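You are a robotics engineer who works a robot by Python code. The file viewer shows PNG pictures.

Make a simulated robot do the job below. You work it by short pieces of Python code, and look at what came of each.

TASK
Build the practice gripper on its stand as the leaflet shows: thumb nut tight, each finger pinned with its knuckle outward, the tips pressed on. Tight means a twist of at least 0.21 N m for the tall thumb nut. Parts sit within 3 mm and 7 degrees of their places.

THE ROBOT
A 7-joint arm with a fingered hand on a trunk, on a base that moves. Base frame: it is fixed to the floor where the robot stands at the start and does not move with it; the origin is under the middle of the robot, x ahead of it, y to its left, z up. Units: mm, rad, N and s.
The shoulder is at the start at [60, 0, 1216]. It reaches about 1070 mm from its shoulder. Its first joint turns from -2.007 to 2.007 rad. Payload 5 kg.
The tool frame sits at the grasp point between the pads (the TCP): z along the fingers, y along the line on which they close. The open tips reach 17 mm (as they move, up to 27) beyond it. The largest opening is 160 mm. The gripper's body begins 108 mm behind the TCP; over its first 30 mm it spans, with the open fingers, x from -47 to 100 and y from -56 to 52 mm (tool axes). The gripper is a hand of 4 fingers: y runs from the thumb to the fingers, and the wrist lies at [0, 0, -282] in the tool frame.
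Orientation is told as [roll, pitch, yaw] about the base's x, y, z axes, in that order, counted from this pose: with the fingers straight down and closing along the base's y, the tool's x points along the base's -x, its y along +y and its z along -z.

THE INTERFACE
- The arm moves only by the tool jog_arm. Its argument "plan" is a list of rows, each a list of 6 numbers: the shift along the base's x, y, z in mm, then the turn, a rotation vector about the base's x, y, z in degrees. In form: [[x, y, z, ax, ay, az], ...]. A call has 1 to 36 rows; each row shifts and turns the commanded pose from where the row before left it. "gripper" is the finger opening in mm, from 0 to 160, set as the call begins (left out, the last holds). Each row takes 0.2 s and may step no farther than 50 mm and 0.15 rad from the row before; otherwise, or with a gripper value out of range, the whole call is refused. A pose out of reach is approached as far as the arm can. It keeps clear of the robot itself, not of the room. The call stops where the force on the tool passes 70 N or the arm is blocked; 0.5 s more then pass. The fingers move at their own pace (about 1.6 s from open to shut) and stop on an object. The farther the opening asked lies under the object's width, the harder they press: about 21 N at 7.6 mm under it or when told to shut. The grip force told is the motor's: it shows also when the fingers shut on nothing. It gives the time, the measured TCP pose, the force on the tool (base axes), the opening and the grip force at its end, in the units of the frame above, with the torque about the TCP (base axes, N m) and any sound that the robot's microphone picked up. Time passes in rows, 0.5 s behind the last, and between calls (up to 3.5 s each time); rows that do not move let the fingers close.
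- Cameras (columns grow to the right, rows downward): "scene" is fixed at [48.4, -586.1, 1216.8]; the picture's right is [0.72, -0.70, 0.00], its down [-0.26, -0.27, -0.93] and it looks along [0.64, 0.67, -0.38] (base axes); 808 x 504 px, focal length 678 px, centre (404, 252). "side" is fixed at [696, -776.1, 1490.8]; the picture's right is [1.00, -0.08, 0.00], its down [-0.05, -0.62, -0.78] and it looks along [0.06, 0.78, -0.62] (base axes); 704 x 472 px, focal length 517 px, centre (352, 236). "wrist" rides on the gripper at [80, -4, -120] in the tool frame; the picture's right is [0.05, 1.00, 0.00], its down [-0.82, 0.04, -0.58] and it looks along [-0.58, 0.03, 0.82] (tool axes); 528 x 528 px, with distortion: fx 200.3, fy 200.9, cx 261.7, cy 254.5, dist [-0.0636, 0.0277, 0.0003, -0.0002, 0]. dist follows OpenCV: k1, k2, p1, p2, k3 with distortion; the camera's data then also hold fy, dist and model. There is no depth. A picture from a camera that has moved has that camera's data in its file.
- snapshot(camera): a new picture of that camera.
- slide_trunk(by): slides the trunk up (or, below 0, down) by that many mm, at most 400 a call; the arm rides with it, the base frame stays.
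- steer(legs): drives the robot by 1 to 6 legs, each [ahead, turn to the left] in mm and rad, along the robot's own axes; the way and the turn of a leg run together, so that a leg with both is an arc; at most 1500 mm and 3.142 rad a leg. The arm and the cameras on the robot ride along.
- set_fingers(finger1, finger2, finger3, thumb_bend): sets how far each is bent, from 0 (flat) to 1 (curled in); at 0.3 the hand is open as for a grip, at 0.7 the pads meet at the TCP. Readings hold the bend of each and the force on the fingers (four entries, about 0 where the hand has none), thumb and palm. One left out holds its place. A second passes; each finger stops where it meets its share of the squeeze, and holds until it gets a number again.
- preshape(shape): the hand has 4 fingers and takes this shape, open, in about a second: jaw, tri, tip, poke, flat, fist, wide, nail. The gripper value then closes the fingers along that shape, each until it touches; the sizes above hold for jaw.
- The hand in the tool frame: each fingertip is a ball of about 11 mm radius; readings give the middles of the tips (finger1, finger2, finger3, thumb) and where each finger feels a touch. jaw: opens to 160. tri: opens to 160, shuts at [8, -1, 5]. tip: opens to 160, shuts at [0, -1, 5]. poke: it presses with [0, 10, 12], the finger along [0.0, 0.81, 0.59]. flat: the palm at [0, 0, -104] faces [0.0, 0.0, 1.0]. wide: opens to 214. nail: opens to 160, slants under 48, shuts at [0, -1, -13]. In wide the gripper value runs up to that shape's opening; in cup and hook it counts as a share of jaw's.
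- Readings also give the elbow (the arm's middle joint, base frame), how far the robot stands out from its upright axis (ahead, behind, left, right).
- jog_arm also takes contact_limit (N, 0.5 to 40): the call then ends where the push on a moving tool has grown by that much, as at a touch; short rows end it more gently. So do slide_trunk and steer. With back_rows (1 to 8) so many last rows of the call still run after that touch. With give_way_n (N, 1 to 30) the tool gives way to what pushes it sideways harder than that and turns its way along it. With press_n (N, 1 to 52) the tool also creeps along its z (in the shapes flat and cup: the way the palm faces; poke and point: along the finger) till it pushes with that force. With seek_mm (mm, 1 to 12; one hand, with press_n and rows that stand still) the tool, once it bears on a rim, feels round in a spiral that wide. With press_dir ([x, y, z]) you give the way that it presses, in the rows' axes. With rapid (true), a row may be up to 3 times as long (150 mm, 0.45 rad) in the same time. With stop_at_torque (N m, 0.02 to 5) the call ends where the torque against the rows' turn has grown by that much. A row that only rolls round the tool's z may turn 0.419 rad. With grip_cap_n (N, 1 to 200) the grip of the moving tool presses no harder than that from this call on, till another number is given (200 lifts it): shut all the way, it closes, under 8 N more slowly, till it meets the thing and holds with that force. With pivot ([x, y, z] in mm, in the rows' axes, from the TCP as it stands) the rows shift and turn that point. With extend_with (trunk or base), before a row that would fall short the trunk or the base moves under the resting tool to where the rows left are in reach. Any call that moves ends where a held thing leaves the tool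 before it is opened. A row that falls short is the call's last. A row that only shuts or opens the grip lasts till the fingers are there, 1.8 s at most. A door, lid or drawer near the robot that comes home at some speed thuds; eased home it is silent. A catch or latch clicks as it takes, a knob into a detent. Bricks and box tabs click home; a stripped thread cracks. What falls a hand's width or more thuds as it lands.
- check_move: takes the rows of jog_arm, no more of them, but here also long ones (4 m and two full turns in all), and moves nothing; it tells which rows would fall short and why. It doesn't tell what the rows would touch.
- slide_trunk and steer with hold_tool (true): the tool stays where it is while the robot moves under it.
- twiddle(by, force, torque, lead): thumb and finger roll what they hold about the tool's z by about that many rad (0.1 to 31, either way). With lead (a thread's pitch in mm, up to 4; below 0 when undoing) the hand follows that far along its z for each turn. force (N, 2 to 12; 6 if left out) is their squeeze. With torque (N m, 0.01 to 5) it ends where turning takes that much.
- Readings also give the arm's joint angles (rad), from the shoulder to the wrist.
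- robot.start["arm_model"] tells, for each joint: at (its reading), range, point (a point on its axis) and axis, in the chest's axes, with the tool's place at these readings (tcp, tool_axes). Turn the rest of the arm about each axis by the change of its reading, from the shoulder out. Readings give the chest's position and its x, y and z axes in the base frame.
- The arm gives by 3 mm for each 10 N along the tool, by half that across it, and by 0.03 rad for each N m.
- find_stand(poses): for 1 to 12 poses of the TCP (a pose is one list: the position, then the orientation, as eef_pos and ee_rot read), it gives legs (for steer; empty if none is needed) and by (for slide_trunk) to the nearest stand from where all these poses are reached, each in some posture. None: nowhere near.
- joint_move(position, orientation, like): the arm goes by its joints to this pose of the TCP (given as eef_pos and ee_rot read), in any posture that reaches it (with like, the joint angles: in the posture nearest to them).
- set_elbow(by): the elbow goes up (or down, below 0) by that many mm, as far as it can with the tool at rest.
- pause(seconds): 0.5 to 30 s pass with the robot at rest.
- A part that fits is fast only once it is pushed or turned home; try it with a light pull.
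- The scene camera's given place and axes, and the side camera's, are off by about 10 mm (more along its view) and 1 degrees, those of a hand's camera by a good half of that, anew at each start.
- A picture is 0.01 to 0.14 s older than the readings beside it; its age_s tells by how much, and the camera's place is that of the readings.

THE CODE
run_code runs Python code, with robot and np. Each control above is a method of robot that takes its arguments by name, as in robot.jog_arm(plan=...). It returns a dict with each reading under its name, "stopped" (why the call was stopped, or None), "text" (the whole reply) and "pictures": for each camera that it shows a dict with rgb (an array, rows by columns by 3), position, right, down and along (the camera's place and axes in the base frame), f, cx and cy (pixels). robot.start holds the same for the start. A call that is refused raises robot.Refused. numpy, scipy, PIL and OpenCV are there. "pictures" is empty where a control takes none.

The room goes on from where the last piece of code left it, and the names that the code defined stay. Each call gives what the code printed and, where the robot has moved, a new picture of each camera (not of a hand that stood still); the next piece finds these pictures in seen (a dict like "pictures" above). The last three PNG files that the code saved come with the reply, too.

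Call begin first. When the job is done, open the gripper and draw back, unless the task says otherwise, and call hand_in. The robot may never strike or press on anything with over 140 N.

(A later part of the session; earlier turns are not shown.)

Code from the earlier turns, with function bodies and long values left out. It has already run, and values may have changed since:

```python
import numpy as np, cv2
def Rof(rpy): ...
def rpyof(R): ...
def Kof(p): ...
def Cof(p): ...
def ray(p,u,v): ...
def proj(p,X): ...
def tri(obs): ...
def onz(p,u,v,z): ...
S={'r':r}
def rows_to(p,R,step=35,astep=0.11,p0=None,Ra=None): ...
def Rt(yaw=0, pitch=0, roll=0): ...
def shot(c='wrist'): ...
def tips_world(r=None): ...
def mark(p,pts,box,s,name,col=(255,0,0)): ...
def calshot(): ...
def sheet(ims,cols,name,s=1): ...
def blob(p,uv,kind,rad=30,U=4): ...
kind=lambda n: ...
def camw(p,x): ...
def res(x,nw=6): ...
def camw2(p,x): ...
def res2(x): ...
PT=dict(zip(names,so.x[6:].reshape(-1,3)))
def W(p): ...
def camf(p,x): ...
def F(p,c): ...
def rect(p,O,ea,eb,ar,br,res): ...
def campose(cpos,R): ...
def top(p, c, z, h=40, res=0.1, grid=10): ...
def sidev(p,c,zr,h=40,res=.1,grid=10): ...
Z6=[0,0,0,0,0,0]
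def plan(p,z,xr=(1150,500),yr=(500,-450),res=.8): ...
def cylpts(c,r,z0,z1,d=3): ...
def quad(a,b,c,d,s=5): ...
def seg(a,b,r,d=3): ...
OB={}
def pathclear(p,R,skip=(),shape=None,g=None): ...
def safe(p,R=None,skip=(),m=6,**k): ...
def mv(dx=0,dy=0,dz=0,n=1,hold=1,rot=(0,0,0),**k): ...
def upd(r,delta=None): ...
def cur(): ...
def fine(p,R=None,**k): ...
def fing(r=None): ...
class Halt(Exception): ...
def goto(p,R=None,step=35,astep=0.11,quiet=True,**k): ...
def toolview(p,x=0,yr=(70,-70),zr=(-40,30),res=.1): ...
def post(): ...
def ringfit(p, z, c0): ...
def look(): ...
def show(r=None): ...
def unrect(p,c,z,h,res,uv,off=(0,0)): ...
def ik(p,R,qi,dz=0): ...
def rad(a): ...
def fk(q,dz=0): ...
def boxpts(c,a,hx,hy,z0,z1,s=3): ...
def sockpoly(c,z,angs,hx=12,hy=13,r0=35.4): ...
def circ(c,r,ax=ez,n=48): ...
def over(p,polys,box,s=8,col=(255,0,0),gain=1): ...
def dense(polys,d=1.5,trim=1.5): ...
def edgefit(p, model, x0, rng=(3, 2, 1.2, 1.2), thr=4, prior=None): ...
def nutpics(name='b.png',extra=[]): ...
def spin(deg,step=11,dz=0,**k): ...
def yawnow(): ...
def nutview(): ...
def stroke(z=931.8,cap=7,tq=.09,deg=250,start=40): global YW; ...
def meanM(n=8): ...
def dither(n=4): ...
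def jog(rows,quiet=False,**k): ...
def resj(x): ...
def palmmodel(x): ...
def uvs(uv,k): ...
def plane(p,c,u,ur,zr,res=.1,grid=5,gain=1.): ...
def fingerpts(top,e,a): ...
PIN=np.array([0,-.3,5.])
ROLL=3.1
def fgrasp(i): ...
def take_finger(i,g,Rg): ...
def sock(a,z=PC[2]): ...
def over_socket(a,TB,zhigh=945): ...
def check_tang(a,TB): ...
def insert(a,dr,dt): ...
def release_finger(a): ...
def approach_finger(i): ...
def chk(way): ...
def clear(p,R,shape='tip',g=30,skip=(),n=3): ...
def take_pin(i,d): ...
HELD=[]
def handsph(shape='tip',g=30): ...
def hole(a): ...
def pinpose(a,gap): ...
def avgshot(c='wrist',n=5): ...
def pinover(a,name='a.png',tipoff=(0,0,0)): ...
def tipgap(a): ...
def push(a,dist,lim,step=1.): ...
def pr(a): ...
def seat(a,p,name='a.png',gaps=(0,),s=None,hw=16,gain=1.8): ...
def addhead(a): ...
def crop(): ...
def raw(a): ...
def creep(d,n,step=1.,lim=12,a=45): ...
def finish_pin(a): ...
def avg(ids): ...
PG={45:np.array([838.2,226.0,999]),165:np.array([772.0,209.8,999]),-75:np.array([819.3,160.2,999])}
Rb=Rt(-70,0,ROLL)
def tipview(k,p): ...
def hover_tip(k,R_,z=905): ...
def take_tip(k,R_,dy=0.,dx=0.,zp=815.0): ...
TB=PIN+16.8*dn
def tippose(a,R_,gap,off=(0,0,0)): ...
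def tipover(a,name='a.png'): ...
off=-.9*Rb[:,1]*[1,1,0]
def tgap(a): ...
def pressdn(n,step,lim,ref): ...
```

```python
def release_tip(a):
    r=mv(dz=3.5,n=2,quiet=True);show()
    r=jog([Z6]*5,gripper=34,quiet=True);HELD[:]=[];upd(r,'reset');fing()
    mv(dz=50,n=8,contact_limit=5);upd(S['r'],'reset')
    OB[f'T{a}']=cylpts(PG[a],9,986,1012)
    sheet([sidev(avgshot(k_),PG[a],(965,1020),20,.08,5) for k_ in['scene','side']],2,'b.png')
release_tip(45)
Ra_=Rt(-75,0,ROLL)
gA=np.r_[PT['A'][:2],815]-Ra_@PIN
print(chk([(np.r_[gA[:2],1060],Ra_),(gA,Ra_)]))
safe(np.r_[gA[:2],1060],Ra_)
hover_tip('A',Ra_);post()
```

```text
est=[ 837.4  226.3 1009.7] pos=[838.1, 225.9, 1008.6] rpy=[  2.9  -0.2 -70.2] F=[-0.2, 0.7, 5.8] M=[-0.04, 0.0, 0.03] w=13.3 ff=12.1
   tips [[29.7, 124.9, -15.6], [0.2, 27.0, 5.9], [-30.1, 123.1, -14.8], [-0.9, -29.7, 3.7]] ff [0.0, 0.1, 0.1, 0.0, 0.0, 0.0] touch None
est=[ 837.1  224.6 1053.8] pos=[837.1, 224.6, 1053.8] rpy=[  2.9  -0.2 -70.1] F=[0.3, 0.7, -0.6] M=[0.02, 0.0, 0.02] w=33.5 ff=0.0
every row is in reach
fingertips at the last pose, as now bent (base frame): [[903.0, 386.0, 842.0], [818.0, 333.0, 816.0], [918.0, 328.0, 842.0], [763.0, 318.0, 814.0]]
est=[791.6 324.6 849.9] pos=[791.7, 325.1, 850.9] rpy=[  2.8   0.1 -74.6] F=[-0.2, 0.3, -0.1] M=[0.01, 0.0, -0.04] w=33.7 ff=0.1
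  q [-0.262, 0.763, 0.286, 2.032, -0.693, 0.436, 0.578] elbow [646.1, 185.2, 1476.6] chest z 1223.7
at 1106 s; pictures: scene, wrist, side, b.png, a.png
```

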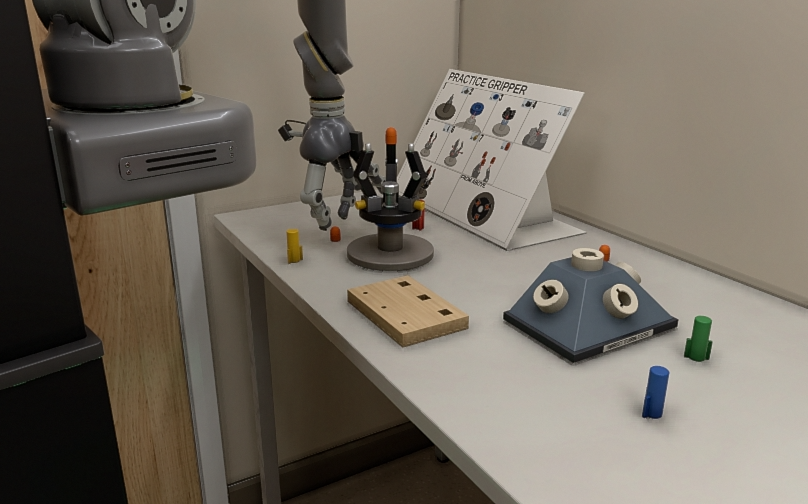

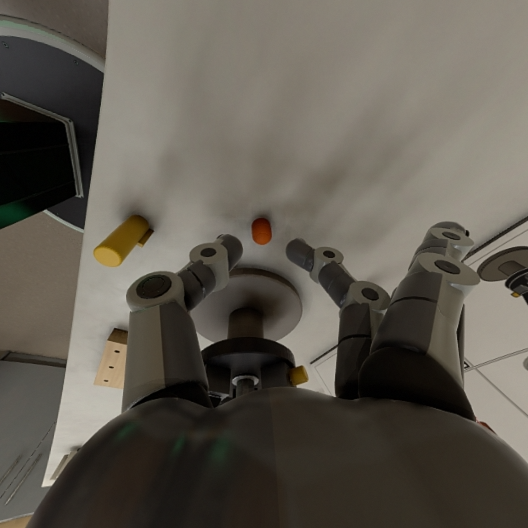

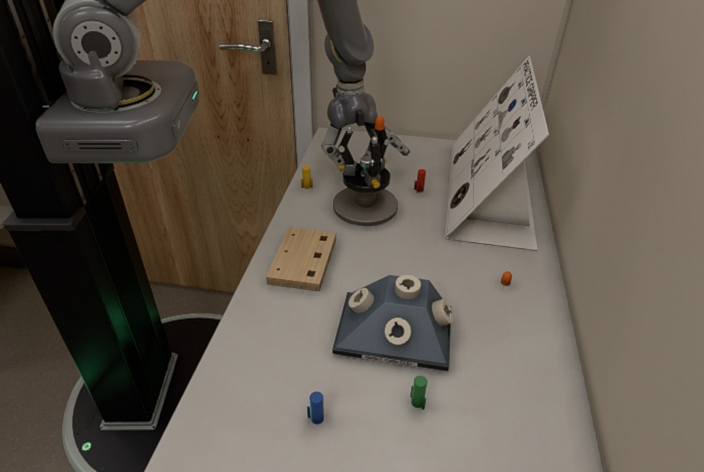

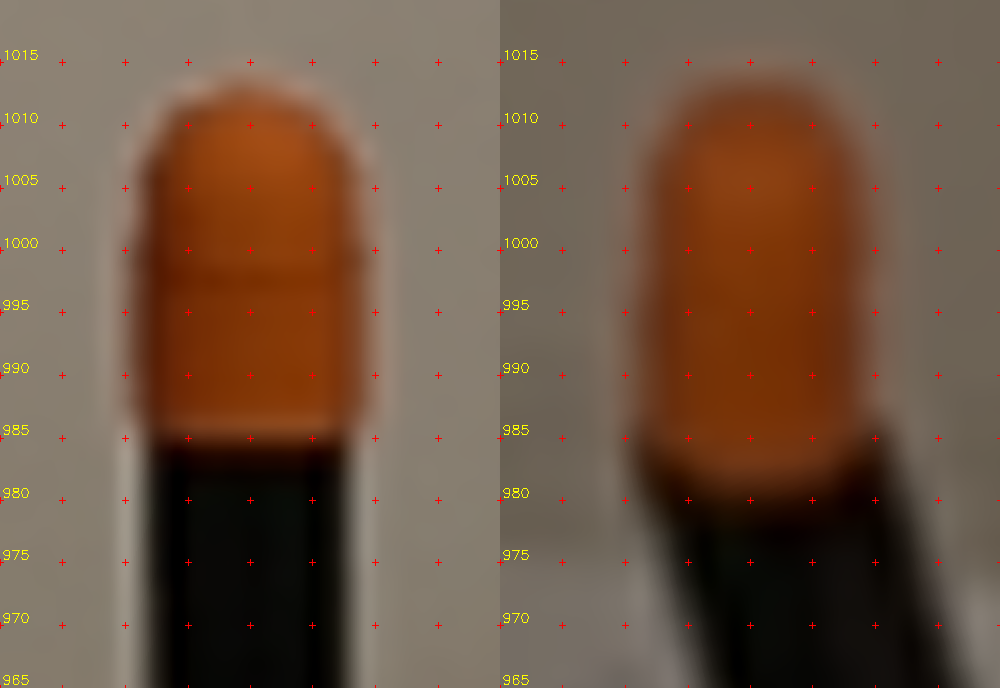

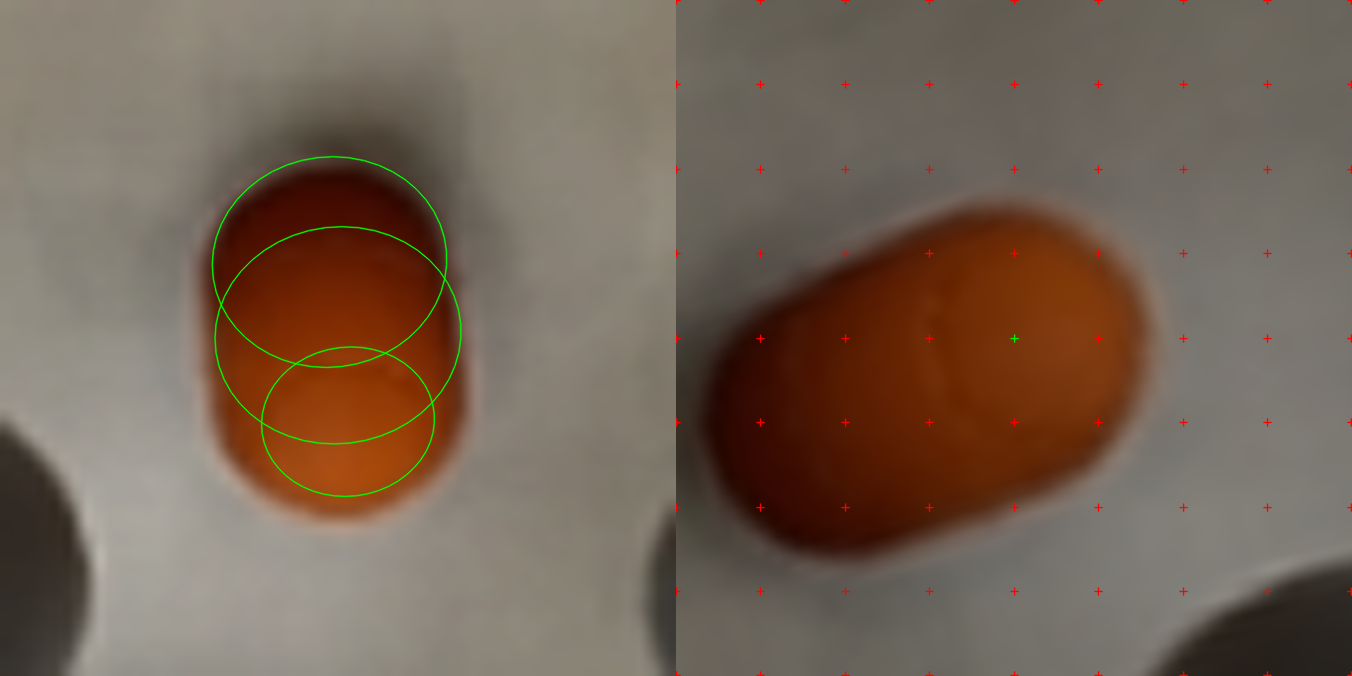

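```python
take_tip('A',Ra_,dy=-.1,dx=-.6,zp=816.5)
```

```text
est=[791.6 323.9 821.6] pos=[791.5, 324.0, 821.7] rpy=[  3.3   0.2 -75.2] F=[0.7, -0.9, 0.8] M=[0.0, 0.01, 0.0] w=33.7 ff=0.0
   tips [[30.3, 124.0, -13.5], [-0.5, 27.5, 6.0], [-30.1, 123.1, -14.8], [-0.9, -29.7, 3.7]] ff [0.0, 0.1, 0.1, 0.0, 0.0, 0.0] touch None
est=[791.6 323.9 821.6] pos=[791.6, 324.1, 821.4] rpy=[  3.3   0.2 -75.2] F=[0.01, -0.05, -0.05] M=[0.01, 0.0, -0.02] w=15.1 ff=12.4
   tips [[30.8, 99.5, 2.8], [0.0, 17.8, 6.5], [-30.7, 99.1, 3.4], [0.2, -19.0, 3.8]] ff [0.0, 10.0, 0.1, 0.0, 10.2, 0.0] touch [None, [1.5, 9.8, 6.3], None, [0.4, -8.5, 4.6]]
pinch z [791.6 323.9 816.6]
est=[791.4 324.  841.4] pos=[790.7, 324.3, 840.9] rpy=[  3.3   0.2 -75.2] F=[0.7, -0.3, 0.8] M=[-0.01, 0.0, 0.0] w=15.1 ff=11.8
   tips [[30.8, 99.5, 2.8], [0.0, 17.8, 6.5], [-30.7, 99.1, 3.4], [0.2, -19.0, 3.8]] ff [0.0, 10.1, 0.0, 0.0, 10.1, 0.0] touch [None, [0.5, 10.3, 5.9], None, [0.5, -9.5, 4.1]]
[791.87 323.35 856.32]
at 1116 s; pictures: scene, wrist, side, a.png, b.png
```

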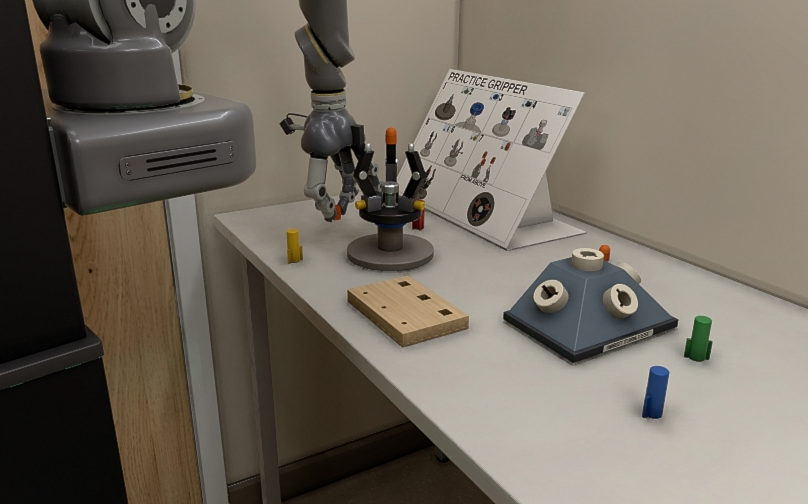

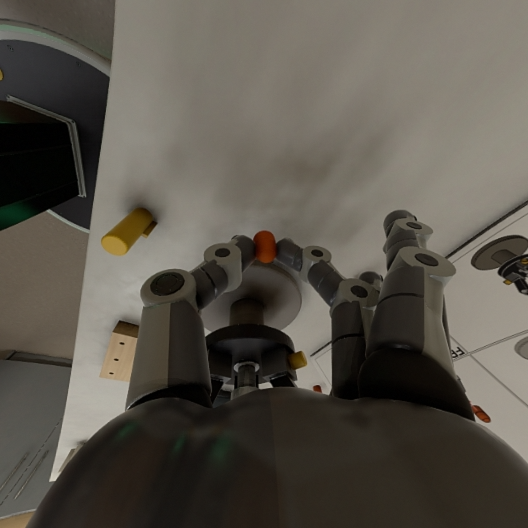

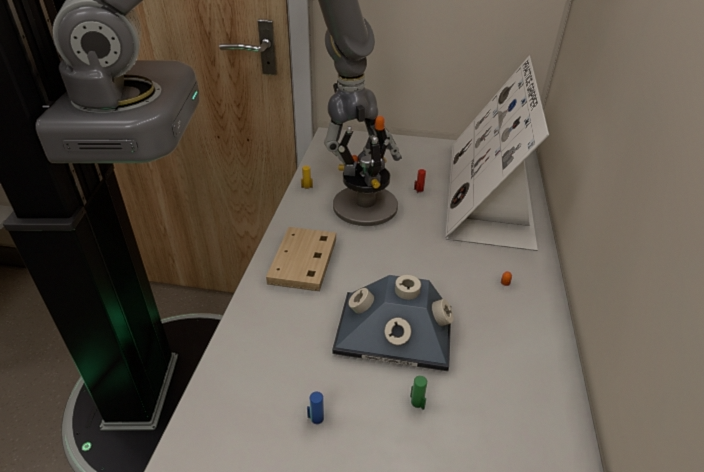

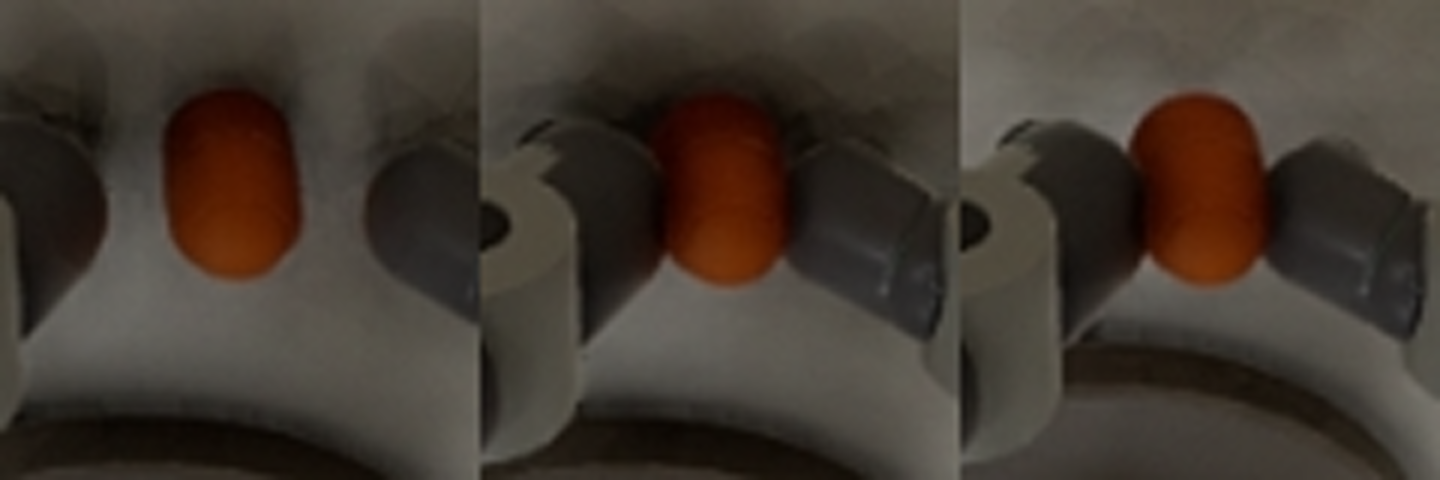

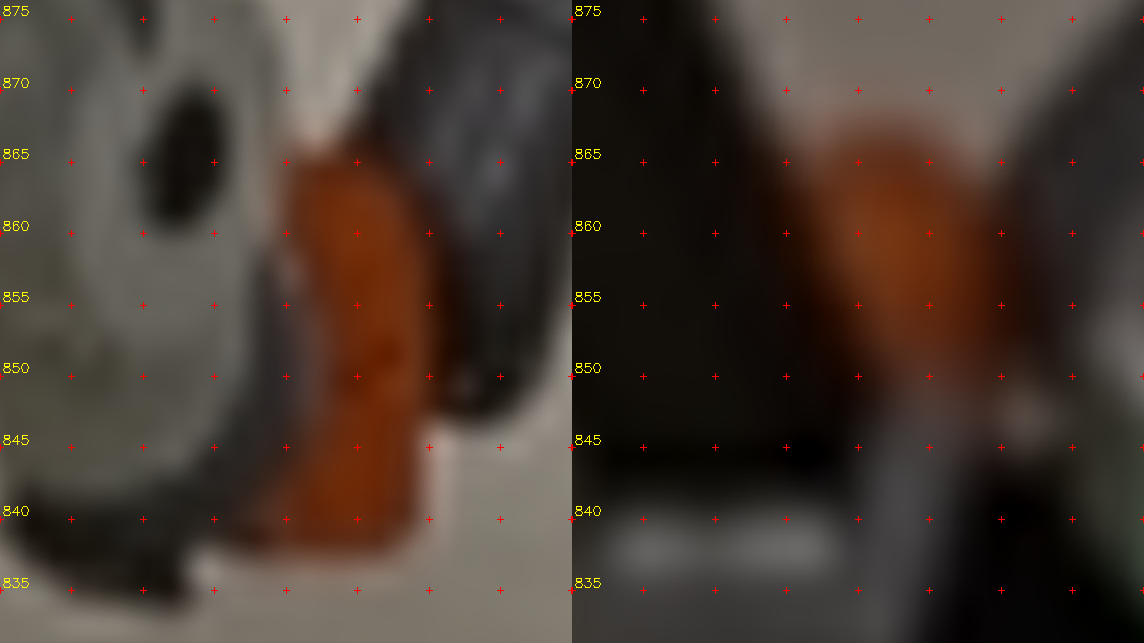

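```python
safe([792,330,1065],Ra_,step=14)
safe(tippose(-75,Ra_,44),Ra_,step=14)
safe(tippose(-75,Ra_,14),Ra_,step=6,m=1);dither(4);fine(tippose(-75,Ra_,12),Ra_);show();fing()
print(clear(tippose(-75,Ra_,-14),Ra_,g=34,skip=('F-75',)))
tipover(-75)
```

```text
est=[ 819.1  160.3 1033.1] pos=[818.6, 160.7, 1033.9] rpy=[  3.6   0.2 -74.9] F=[0.1, 0.3, -0.5] M=[-0.01, 0.0, 0.05] w=15.1 ff=11.9
   tips [[30.8, 99.5, 2.8], [0.0, 17.8, 6.5], [-30.7, 99.1, 3.4], [0.2, -19.0, 3.8]] ff [0.0, 10.0, 0.0, 0.0, 10.1, 0.1] touch [None, [1.6, 9.8, 6.2], None, [0.1, -8.5, 4.6]]
[(36.6, 'F165', (0, -29, 4)), (38.2, 'F45', (0, 27, 6)), (39.0, 'T45', (0, 36, -3))]
tip bottom - peg top [-0.06  0.27 12.31]
at 1127 s; pictures: scene, wrist, side, a.png, b.png
```

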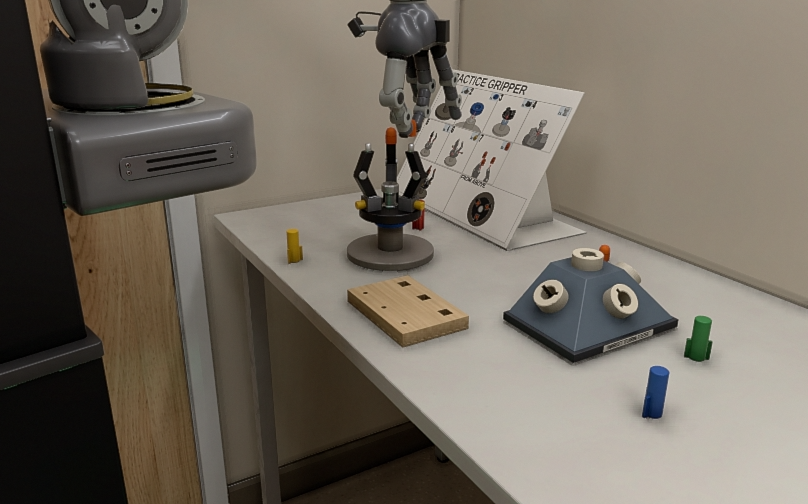

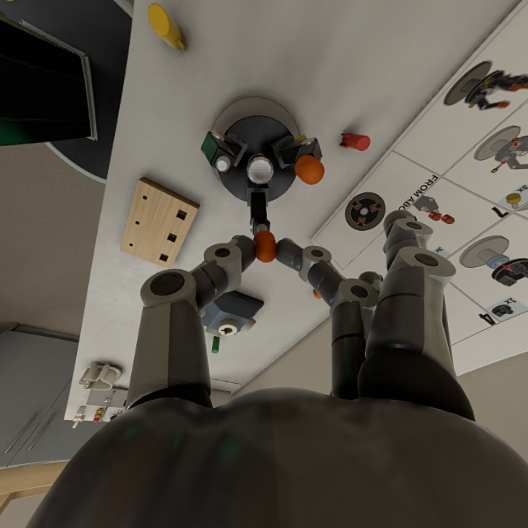

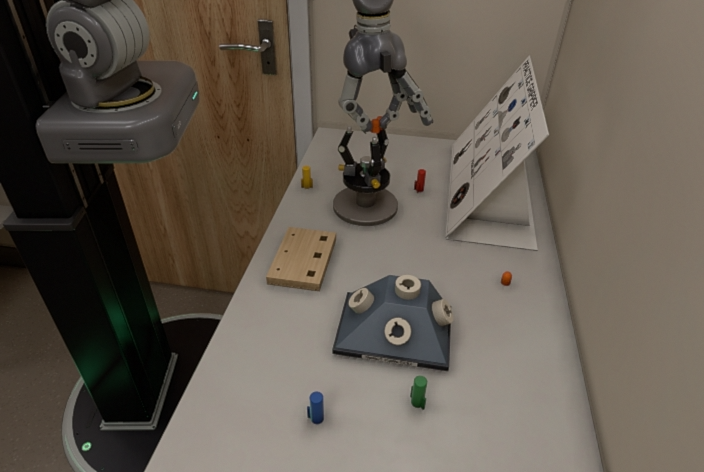

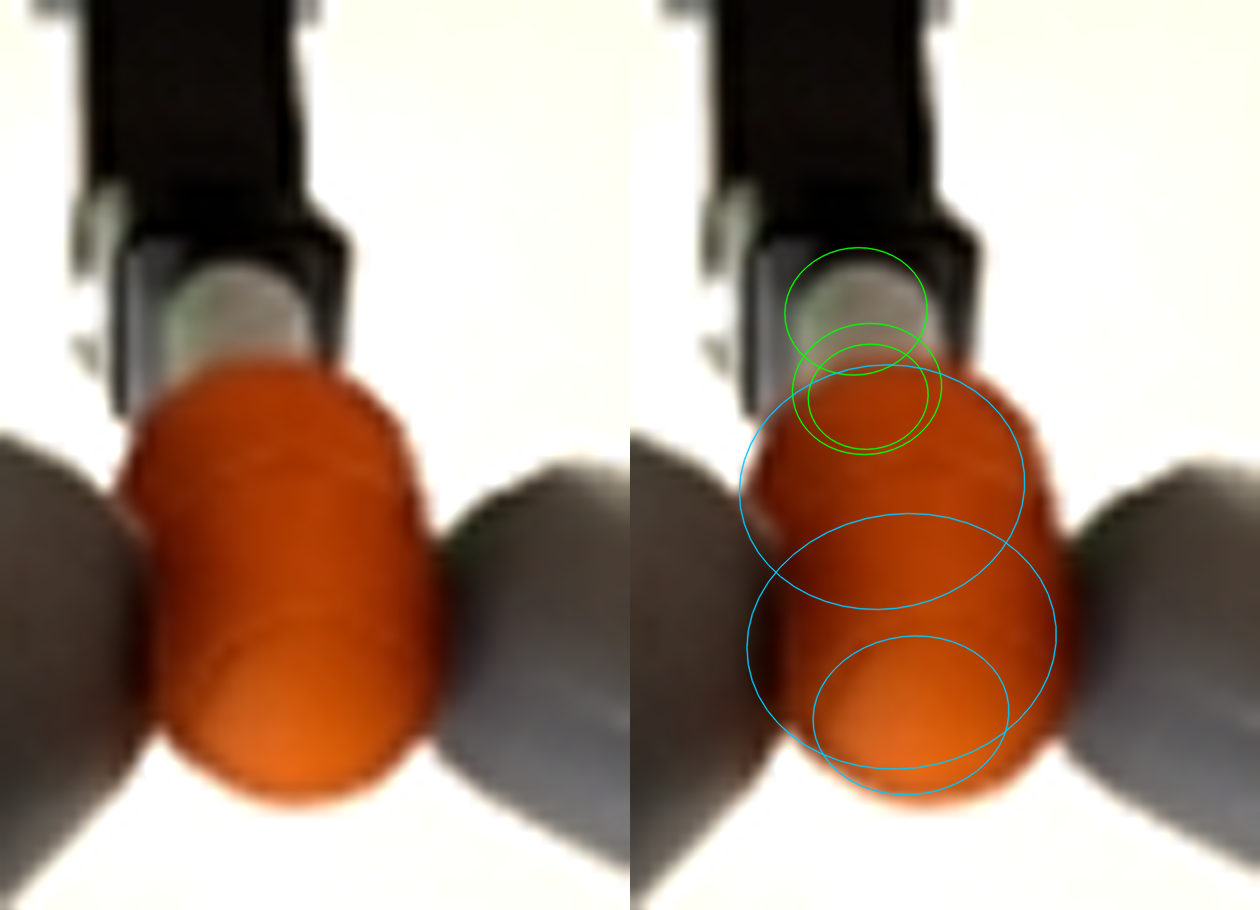

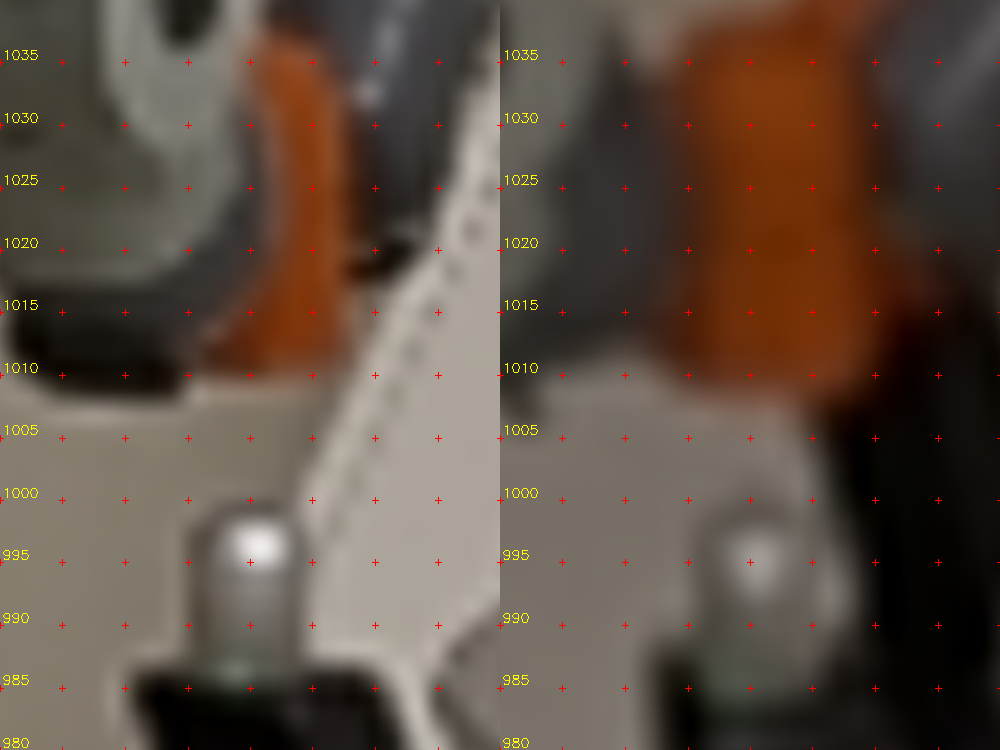

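```python
off=(-.9*Ra_[:,0]-.15*Ra_[:,1])*[1,1,0]
fine(tippose(-75,Ra_,4,off),Ra_);dither(2);fine(tippose(-75,Ra_,3,off),Ra_);print(tgap(-75))
r=mv(dz=-12,n=20,hold=0,contact_limit=3);fing();print(tgap(-75))
sheet([sidev(avgshot(k_),PG[-75],(975,1030),20,.08,5) for k_ in['scene','side']],2,'b.png')
```

```text
(array([-0.12, -0.87,  2.94]), array([-0.49, -0.73,  2.79]))
STOP: stopped in row 16: the force on the tool changed by as much as was asked; t | est=[ 819.3  159.5 1015.3] pos=[819.3, 160.0, 1015.3] rpy=[  2.9   0.  -74.9] F=[-0.1, 0.4, 0.4] M=[0.0, 0.0, -0.02] w=15.2 ff=11.7
   tips [[30.8, 99.5, 2.8], [0.0, 17.8, 6.5], [-30.7, 99.1, 3.4], [-0.1, -17.5, 4.3]] ff [0.1, 10.6, 0.0, 0.1, 10.8, 0.1] touch [None, [1.0, 10.2, 5.9], None, [-0.1, -8.7, 5.0]]
(array([-0.11, -0.69, -5.51]), array([-0.09, -0.23, -5.51]))
at 1133 s; pictures: scene, wrist, side, b.png
```

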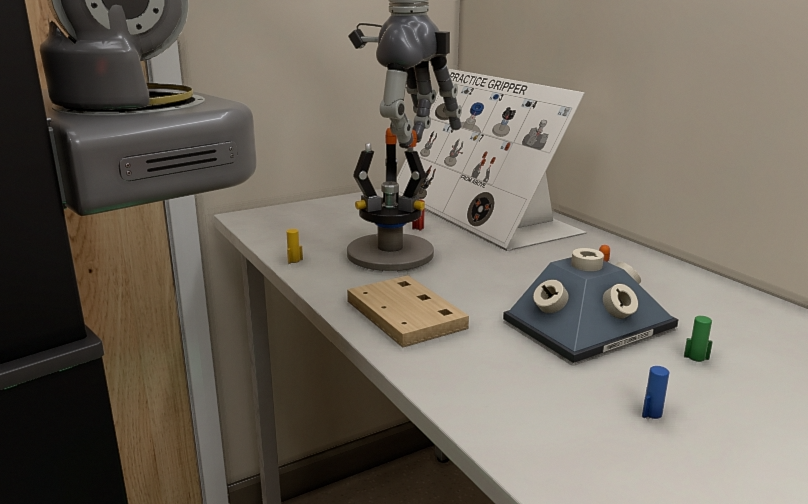

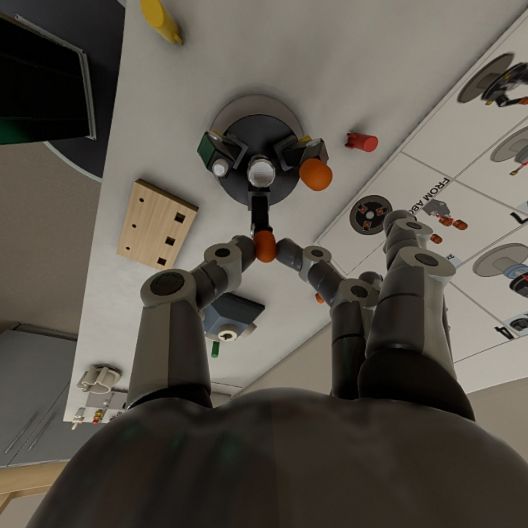

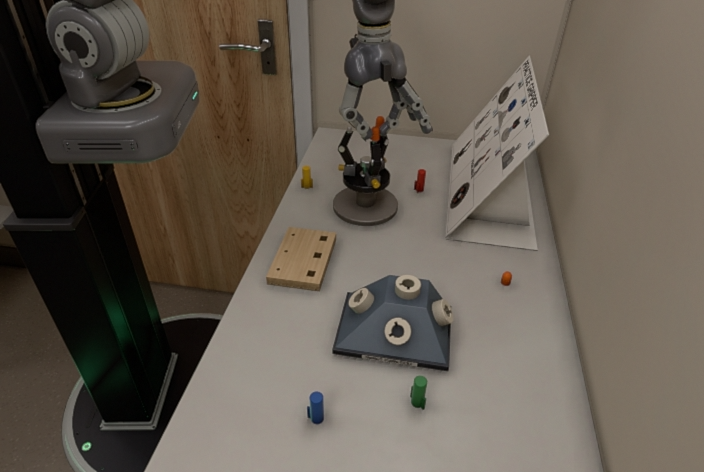

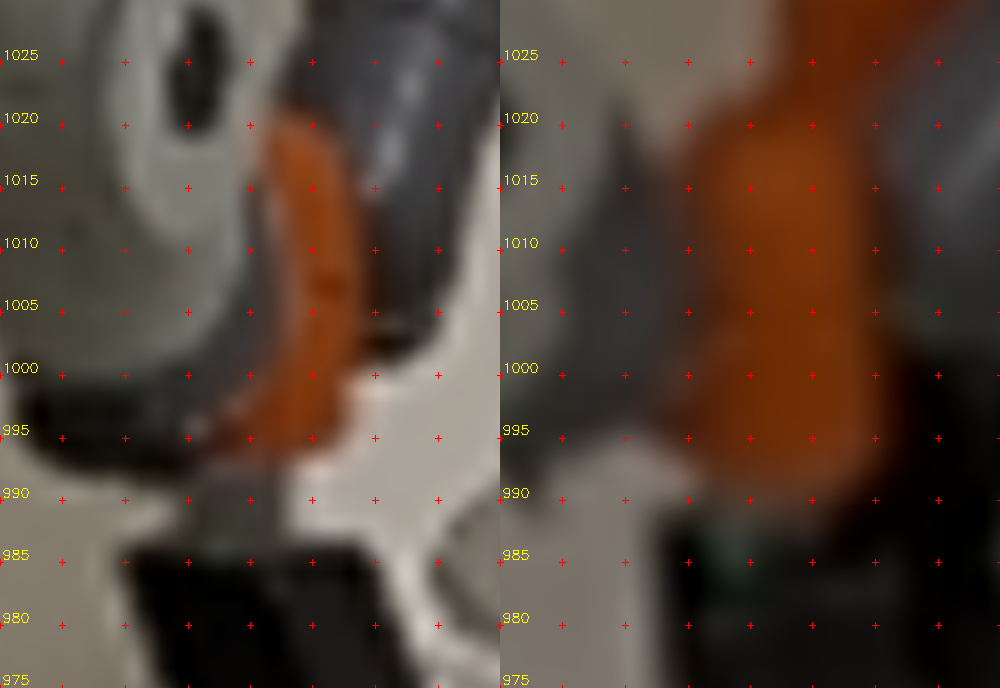

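```python
pressdn(22,.8,13,tippose(-75,Ra_,0))
sheet([sidev(avgshot(k_),PG[-75],(975,1030),20,.08,5) for k_ in['scene','side']],2,'b.png');fing()
```

```text
0 [ 0.1 -0.2 -5.5] F [-0.1  0.3  0.9] [] 15.2 [0.0, 17.8, 6.5] [-0.1, -17.5, 4.3] 
1 [ 0.1 -0.1 -5.7] F [-0.4  0.3  2.2] [] 15.2 [0.0, 17.8, 6.5] [-0.1, -17.5, 4.3] 
2 [-0.4 -0.3 -6.8] F [0.1 0.4 2.4] [] 15.2 [0.0, 17.8, 6.5] [-0.1, -17.5, 4.3] 
3 [-0.9 -0.8 -7. ] F [0.3 0.1 3.2] [] 15.2 [0.0, 17.8, 6.5] [-0.1, -17.5, 4.3] 
4 [-0.7 -1.2 -6.7] F [-0.4  0.3  4. ] [] 15.2 [0.0, 17.8, 6.5] [-0.1, -17.5, 4.3] 
5 [-0.2 -1.  -7.2] F [0.2 0.2 5.1] [] 15.1 [0.0, 17.8, 6.5] [-0.1, -17.5, 4.3] 
6 [ 0.9  0.4 -8.4] F [-0.1 -0.1  6.5] [] 14.7 [0.6, 17.2, 6.6] [-0.4, -19.3, 3.0] 
7 [ 0.9  0.5 -8.4] F [-0.4  0.2  6.2] [] 14.7 [0.6, 17.2, 6.6] [-0.4, -19.3, 3.0] 
8 [ 1.  -0.1 -8.8] F [-0.1 -0.1  8.3] [] 14.8 [0.6, 17.2, 6.6] [-0.4, -19.3, 3.0] 
9 [ 1.1 -0.1 -8.8] F [-0.5 -0.1  8.2] [] 14.8 [0.6, 17.2, 6.6] [-0.4, -19.3, 3.0] 
10 [ 0.8 -0.6 -9.2] F [-0.7  0.2  9.4] [] 14.7 [0.1, 16.7, 4.5] [-0.4, -19.3, 3.0] 
11 [ -0.    1.3 -11.4] F [-0.2  0.2  6.9] [] 14.6 [0.1, 16.7, 4.5] [-0.4, -19.3, 3.0] 
   >> ['heard: snap']
12 [  0.5   1.3 -11.6] F [-0.2  0.4  6.8] [] 14.6 [0.1, 16.7, 4.5] [-0.4, -19.3, 3.0] 
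13 [  0.7  -0.8 -13.6] F [0.1 0.8 7.2] [] 14.6 [0.1, 16.7, 4.5] [-0.4, -19.3, 3.0] 
14 [  1.   -0.9 -13.8] F [-0.9  0.4  9.2] [] 14.7 [0.1, 16.7, 4.5] [-0.4, -19.3, 3.0] 
15 [  1.1  -0.9 -13.8] F [-1.3  0.6  9.8] [] 14.7 [0.1, 16.7, 4.5] [-0.4, -19.3, 3.0] 
16 [  0.7  -0.3 -13.9] F [-0.5 -0.   9.9] [] 14.7 [0.1, 16.7, 4.5] [-0.2, -17.9, 4.5] 
17 [  0.7  -2.2 -13.7] F [-0.8 -0.1 12.5] [] 14.8 [0.1, 16.7, 4.5] [-0.2, -17.9, 4.5] 
18 [  0.1   0.1 -13.7] F [-0.8  0.5 13.9] [] 15.2 [-0.1, 18.3, 4.9] [-0.2, -17.9, 4.5] 
   tips [[30.8, 99.5, 2.8], [-0.1, 18.3, 4.9], [-30.7, 99.1, 3.4], [-0.2, -17.9, 4.5]] ff [0.1, 13.6, 0.1, 0.0, 14.8, 0.0] touch [None, [0.6, 10.5, 5.4], None, [1.0, -8.8, 5.2]]
at 1146 s; pictures: scene, wrist, side, b.png
```

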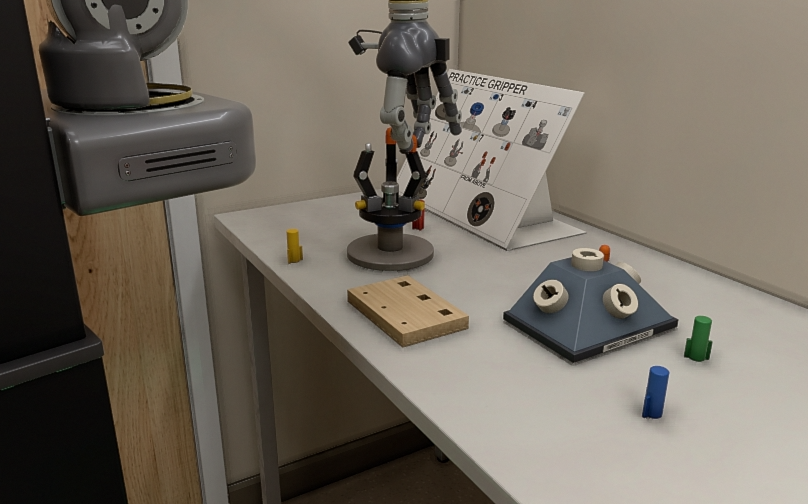

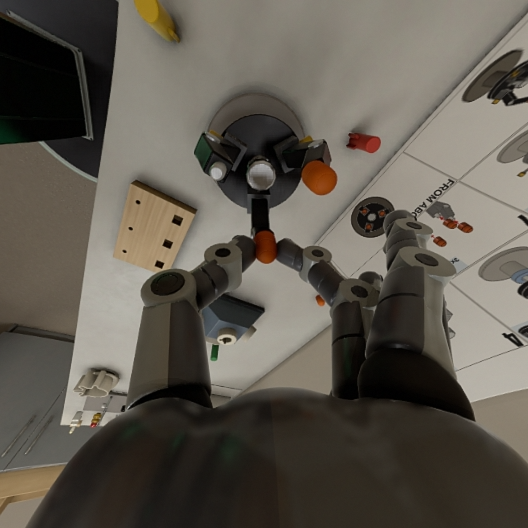

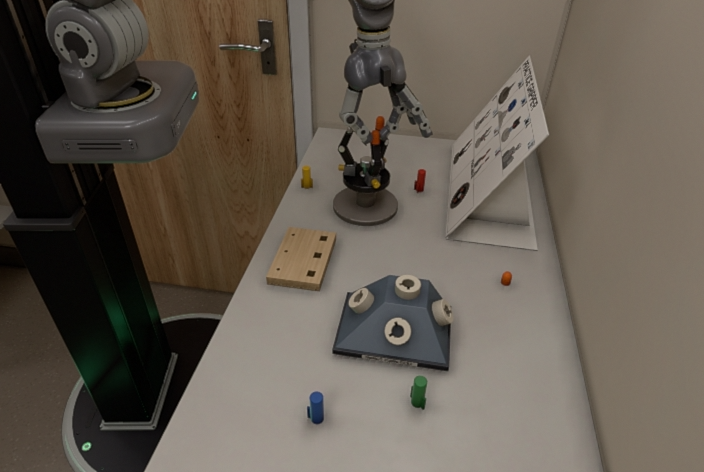

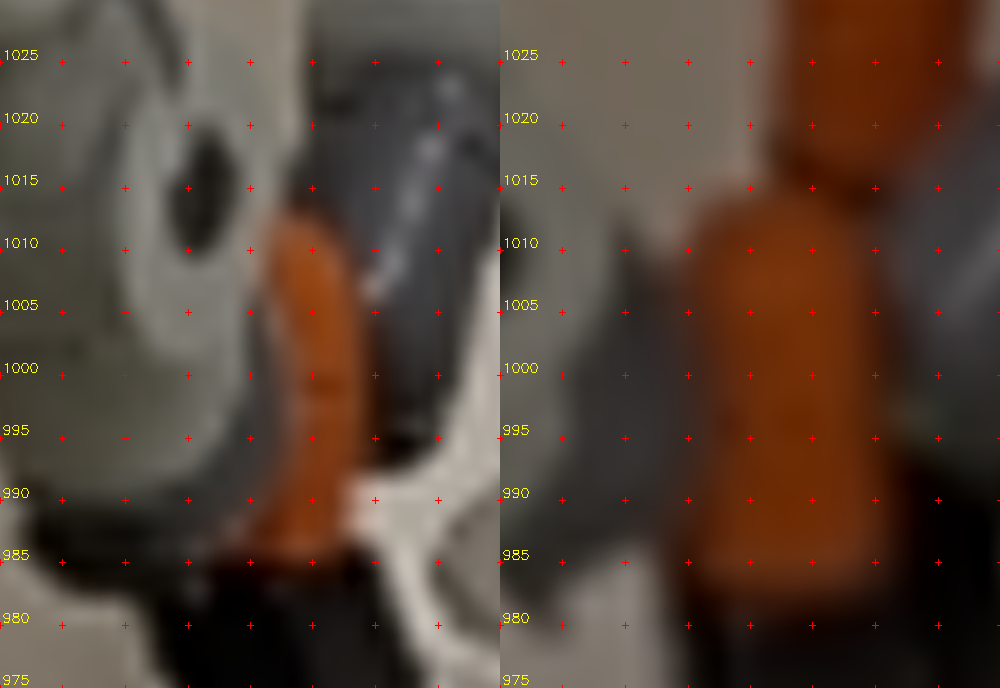

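```python
release_tip(-75)
safe([800,60,1080],Rt(-40))
for yaw in (50,70,80):
    Rc=Rt(yaw,0,ROLL);gC=np.r_[PT['C'][:2],816.5]-Rc@PIN
    wayC=[([850,-60,1080],Rt(30)),([980,-100,1000],Rc),(gC+[0,0,85],Rc),(gC,Rc)]
    print(yaw,chk(wayC)[:200])
    print([clear(p_,R_,g=34,skip=('table','tipC'),n=2) for p_,R_ in wayC])
post()
```

```text
est=[ 819.2  160.1 1009.4] pos=[819.0, 160.0, 1008.3] rpy=[  3.2   0.  -75. ] F=[-0.7, 0.6, 7.6] M=[0.0, -0.01, -0.02] w=15.2 ff=12.0
   tips [[30.0, 123.5, -14.3], [0.0, 27.0, 5.8], [-30.4, 124.8, -14.9], [0.5, -29.1, 4.1]] ff [0.1, 0.0, 0.0, 0.1, 0.0, 0.1] touch None
est=[ 819.8  159.3 1057. ] pos=[819.5, 159.2, 1055.7] rpy=[  3.1  -0.1 -74.9] F=[-0.5, 0.2, -0.5] M=[-0.01, 0.0, 0.01] w=34.2 ff=0.1
50 every row is in reach
fingertips at the last pose, as now bent (base frame): [[945.0, -13.0, 842.0], [1037.0, -51.0, 816.0], [983.0, 34.0, 842.0], [1081.0, -88.0, 815.0]]
[[(109.0, 'T-75', (-30, 124, -14)), (125.6, 'F-75', (-30, 124, -14))], [(102.3, 'wall', (0, -71, -53)), (122.0, 'pyr', (30, 95, 4))], [(35.3, 'leaflet', (-30, 95, 4)), (35.3, 'wall', (0, -71, -53))], [(22.0, 'leaflet', (-30, 124, -14)), (35.1, 'wall', (0, -71, -53))]]
70 would fall short: row 3, 4, 5 (row 3: joint 7 at its end (1 is at the shoulder); short by 10.0 mm and 0.052 rad; another posture of the arm reaches the last pose; with extend_with the robot looks for 
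[[(109.0, 'T-75', (-30, 124, -14)), (125.6, 'F-75', (-30, 124, -14))], [(95.8, 'wall', (0, -71, -53)), (105.0, 'pyr', (30, 95, 4))], [(28.7, 'wall', (0, -71, -53)), (32.1, 'leaflet', (-60, 0, -145))], [(28.5, 'wall', (0, -71, -53)), (40.7, 'leaflet', (-60, 0, -145))]]
80 would fall short: row 4, 5, 6 (row 4: joint 7 at its end (1 is at the shoulder); short by 32.0 mm and 0.175 rad; another posture of the arm reaches the last pose; with extend_with the robot looks for 
[[(109.0, 'T-75', (-30, 124, -14)), (125.6, 'F-75', (-30, 124, -14))], [(95.7, 'wall', (0, -71, -53)), (100.2, 'pyr', (30, 95, 4))], [(28.9, 'wall', (0, -71, -53)), (33.2, 'leaflet', (-60, 0, -145))], [(28.6, 'wall', (0, -71, -53)), (35.3, 'leaflet', (-60, 0, -145))]]
  q [0.524, 0.251, 0.504, 2.073, -0.422, 0.99, -1.114] elbow [475.1, 62.3, 1587.1] chest z 1223.9
at 1154 s; pictures: scene, wrist, side, b.png
```

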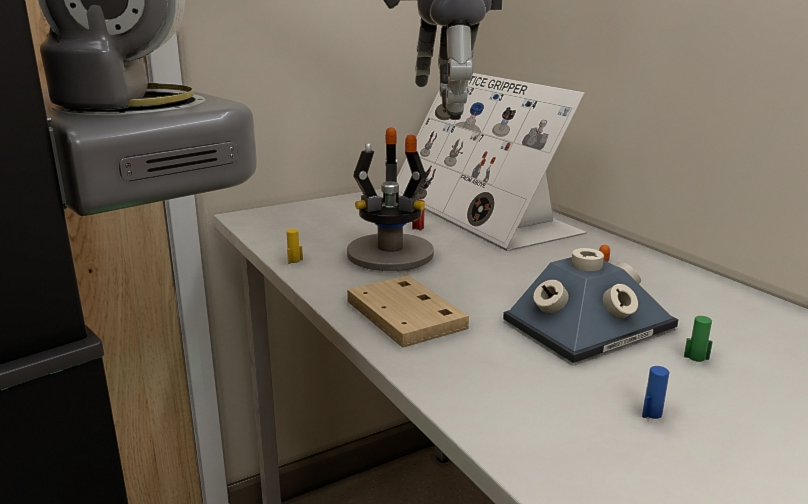

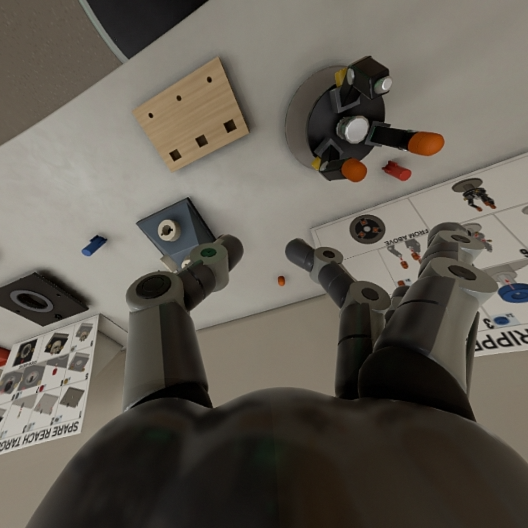

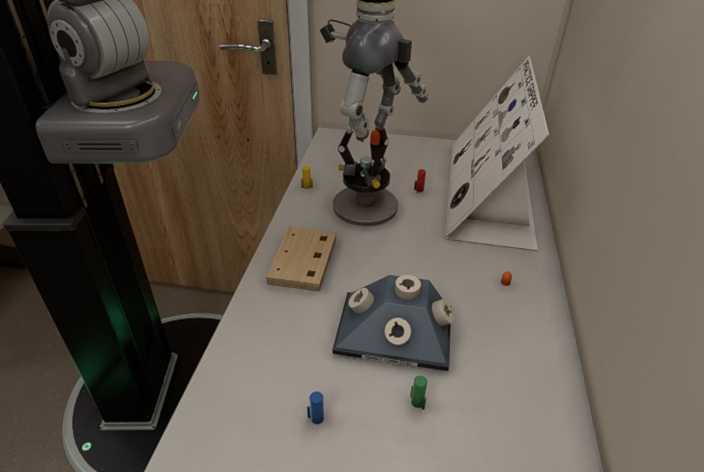

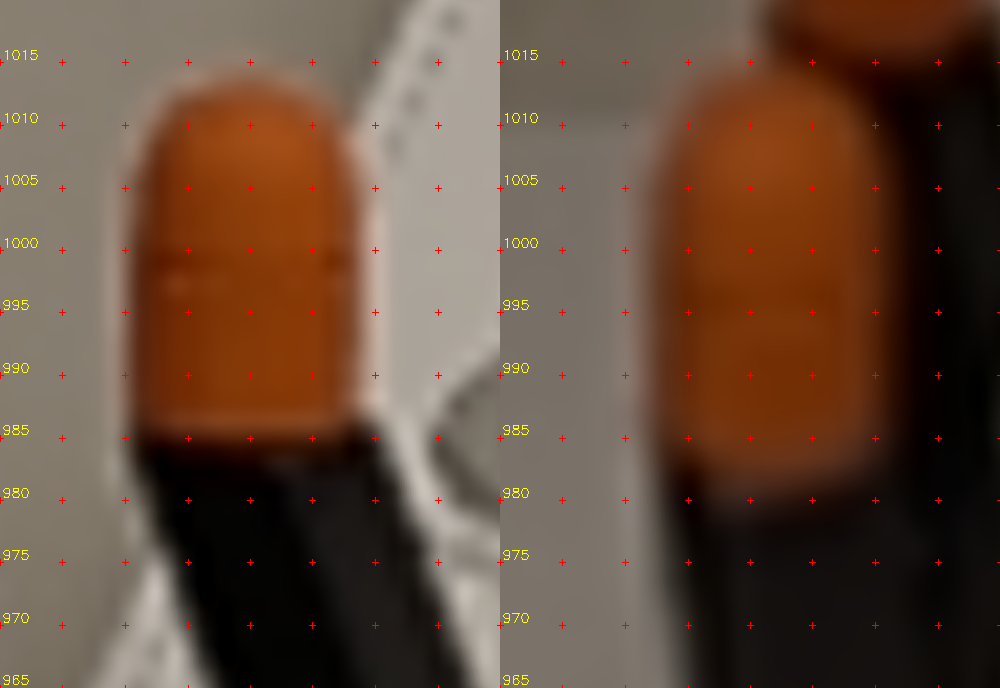

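```python
Rc=Rt(55,0,ROLL);gC=np.r_[PT['C'][:2],816.5]-Rc@PIN
wayC=[([850,-60,1080],Rt(30)),([980,-100,1000],Rc),(gC+[-15,-5,110],Rc),(gC,Rc)]
print(chk(wayC)[:100])
safe(*wayC[0]);safe(*wayC[1]);safe(*wayC[2],step=12,contact_limit=8);show();post()
sheet([tipview('C',avgshot())],1,'a.png')
```

```text
every row is in reach
fingertips at the last pose, as now bent (base frame): [[940.0, -23.0, 842.0],
est=[1042.8  -74.8  931.4] pos=[1042.7, -75.3, 931.2] rpy=[ 2.9  0.2 54.8] F=[0.3, -0.3, -0.3] M=[0.0, 0.0, 0.01] w=34.1 ff=0.1
  q [0.466, 1.148, 0.532, 0.984, -0.904, 1.389, -2.965] elbow [684.8, -51.1, 1349.3] chest z 1223.5
at 1162 s; pictures: scene, wrist, side, a.png
```

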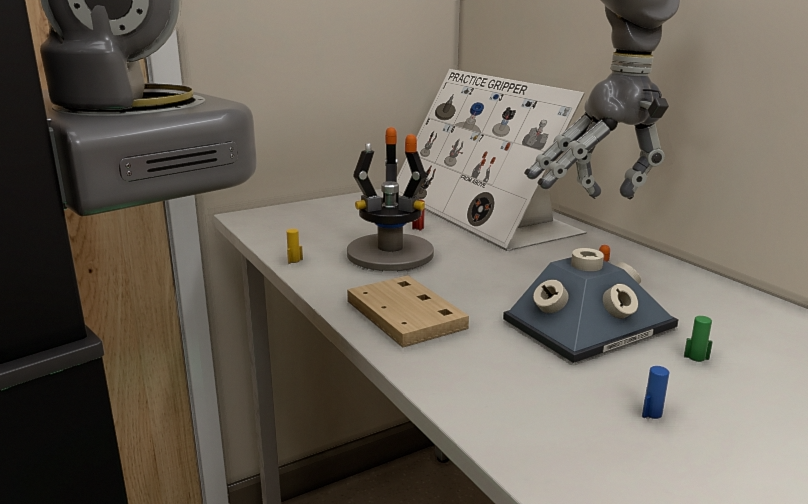

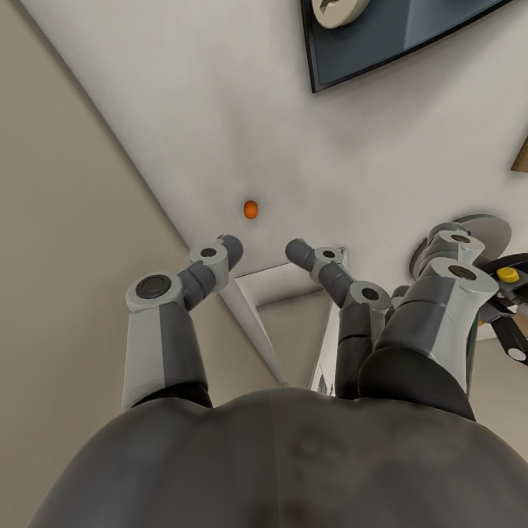

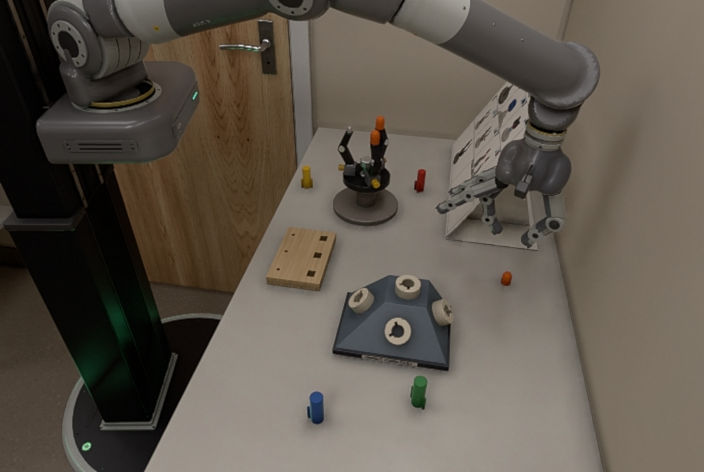

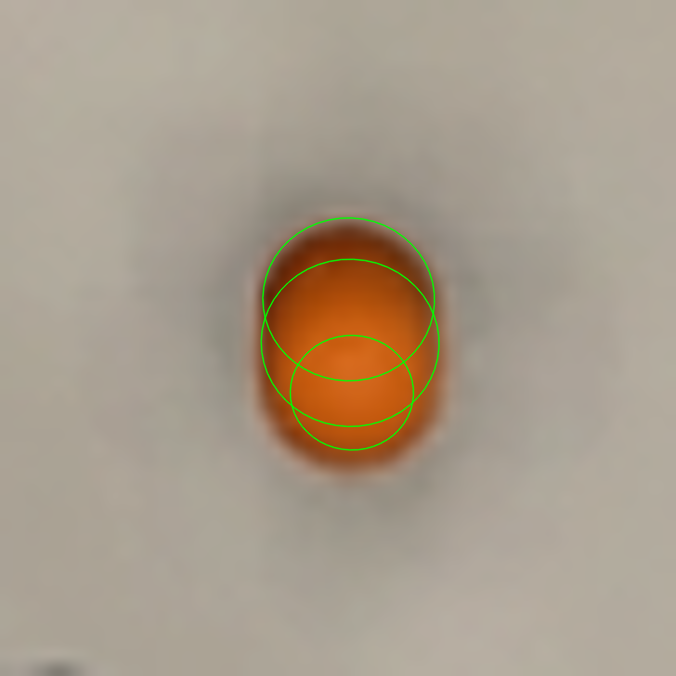

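```python
Rc=Rt(50,0,ROLL);gC=np.r_[PT['C'][:2],814.5]-Rc@PIN
safe(gC+[0,0,80],Rc,step=8,contact_limit=6)
safe(gC+[0,0,32],Rc,step=8,m=4,contact_limit=5);dither(4);fine(gC+[0,0,30],Rc);show();post()
p=avgshot();sheet([tipview('C',p),cv2.resize(top(p,PT['C'],823.5,20,.07,5),(676,676))],2,'a.png')
```

```text
est=[1057.7  -69.   849.8] pos=[1057.5, -67.8, 850.4] rpy=[ 3.3 -0.2 49.7] F=[-0.6, 0.0, 0.8] M=[0.02, 0.0, -0.01] w=34.1 ff=0.0
  q [0.414, 1.319, 0.501, 0.843, -0.887, 1.328, -2.878] elbow [708.3, -41.5, 1283.0] chest z 1223.5
at 1169 s; pictures: scene, wrist, side, a.png
```

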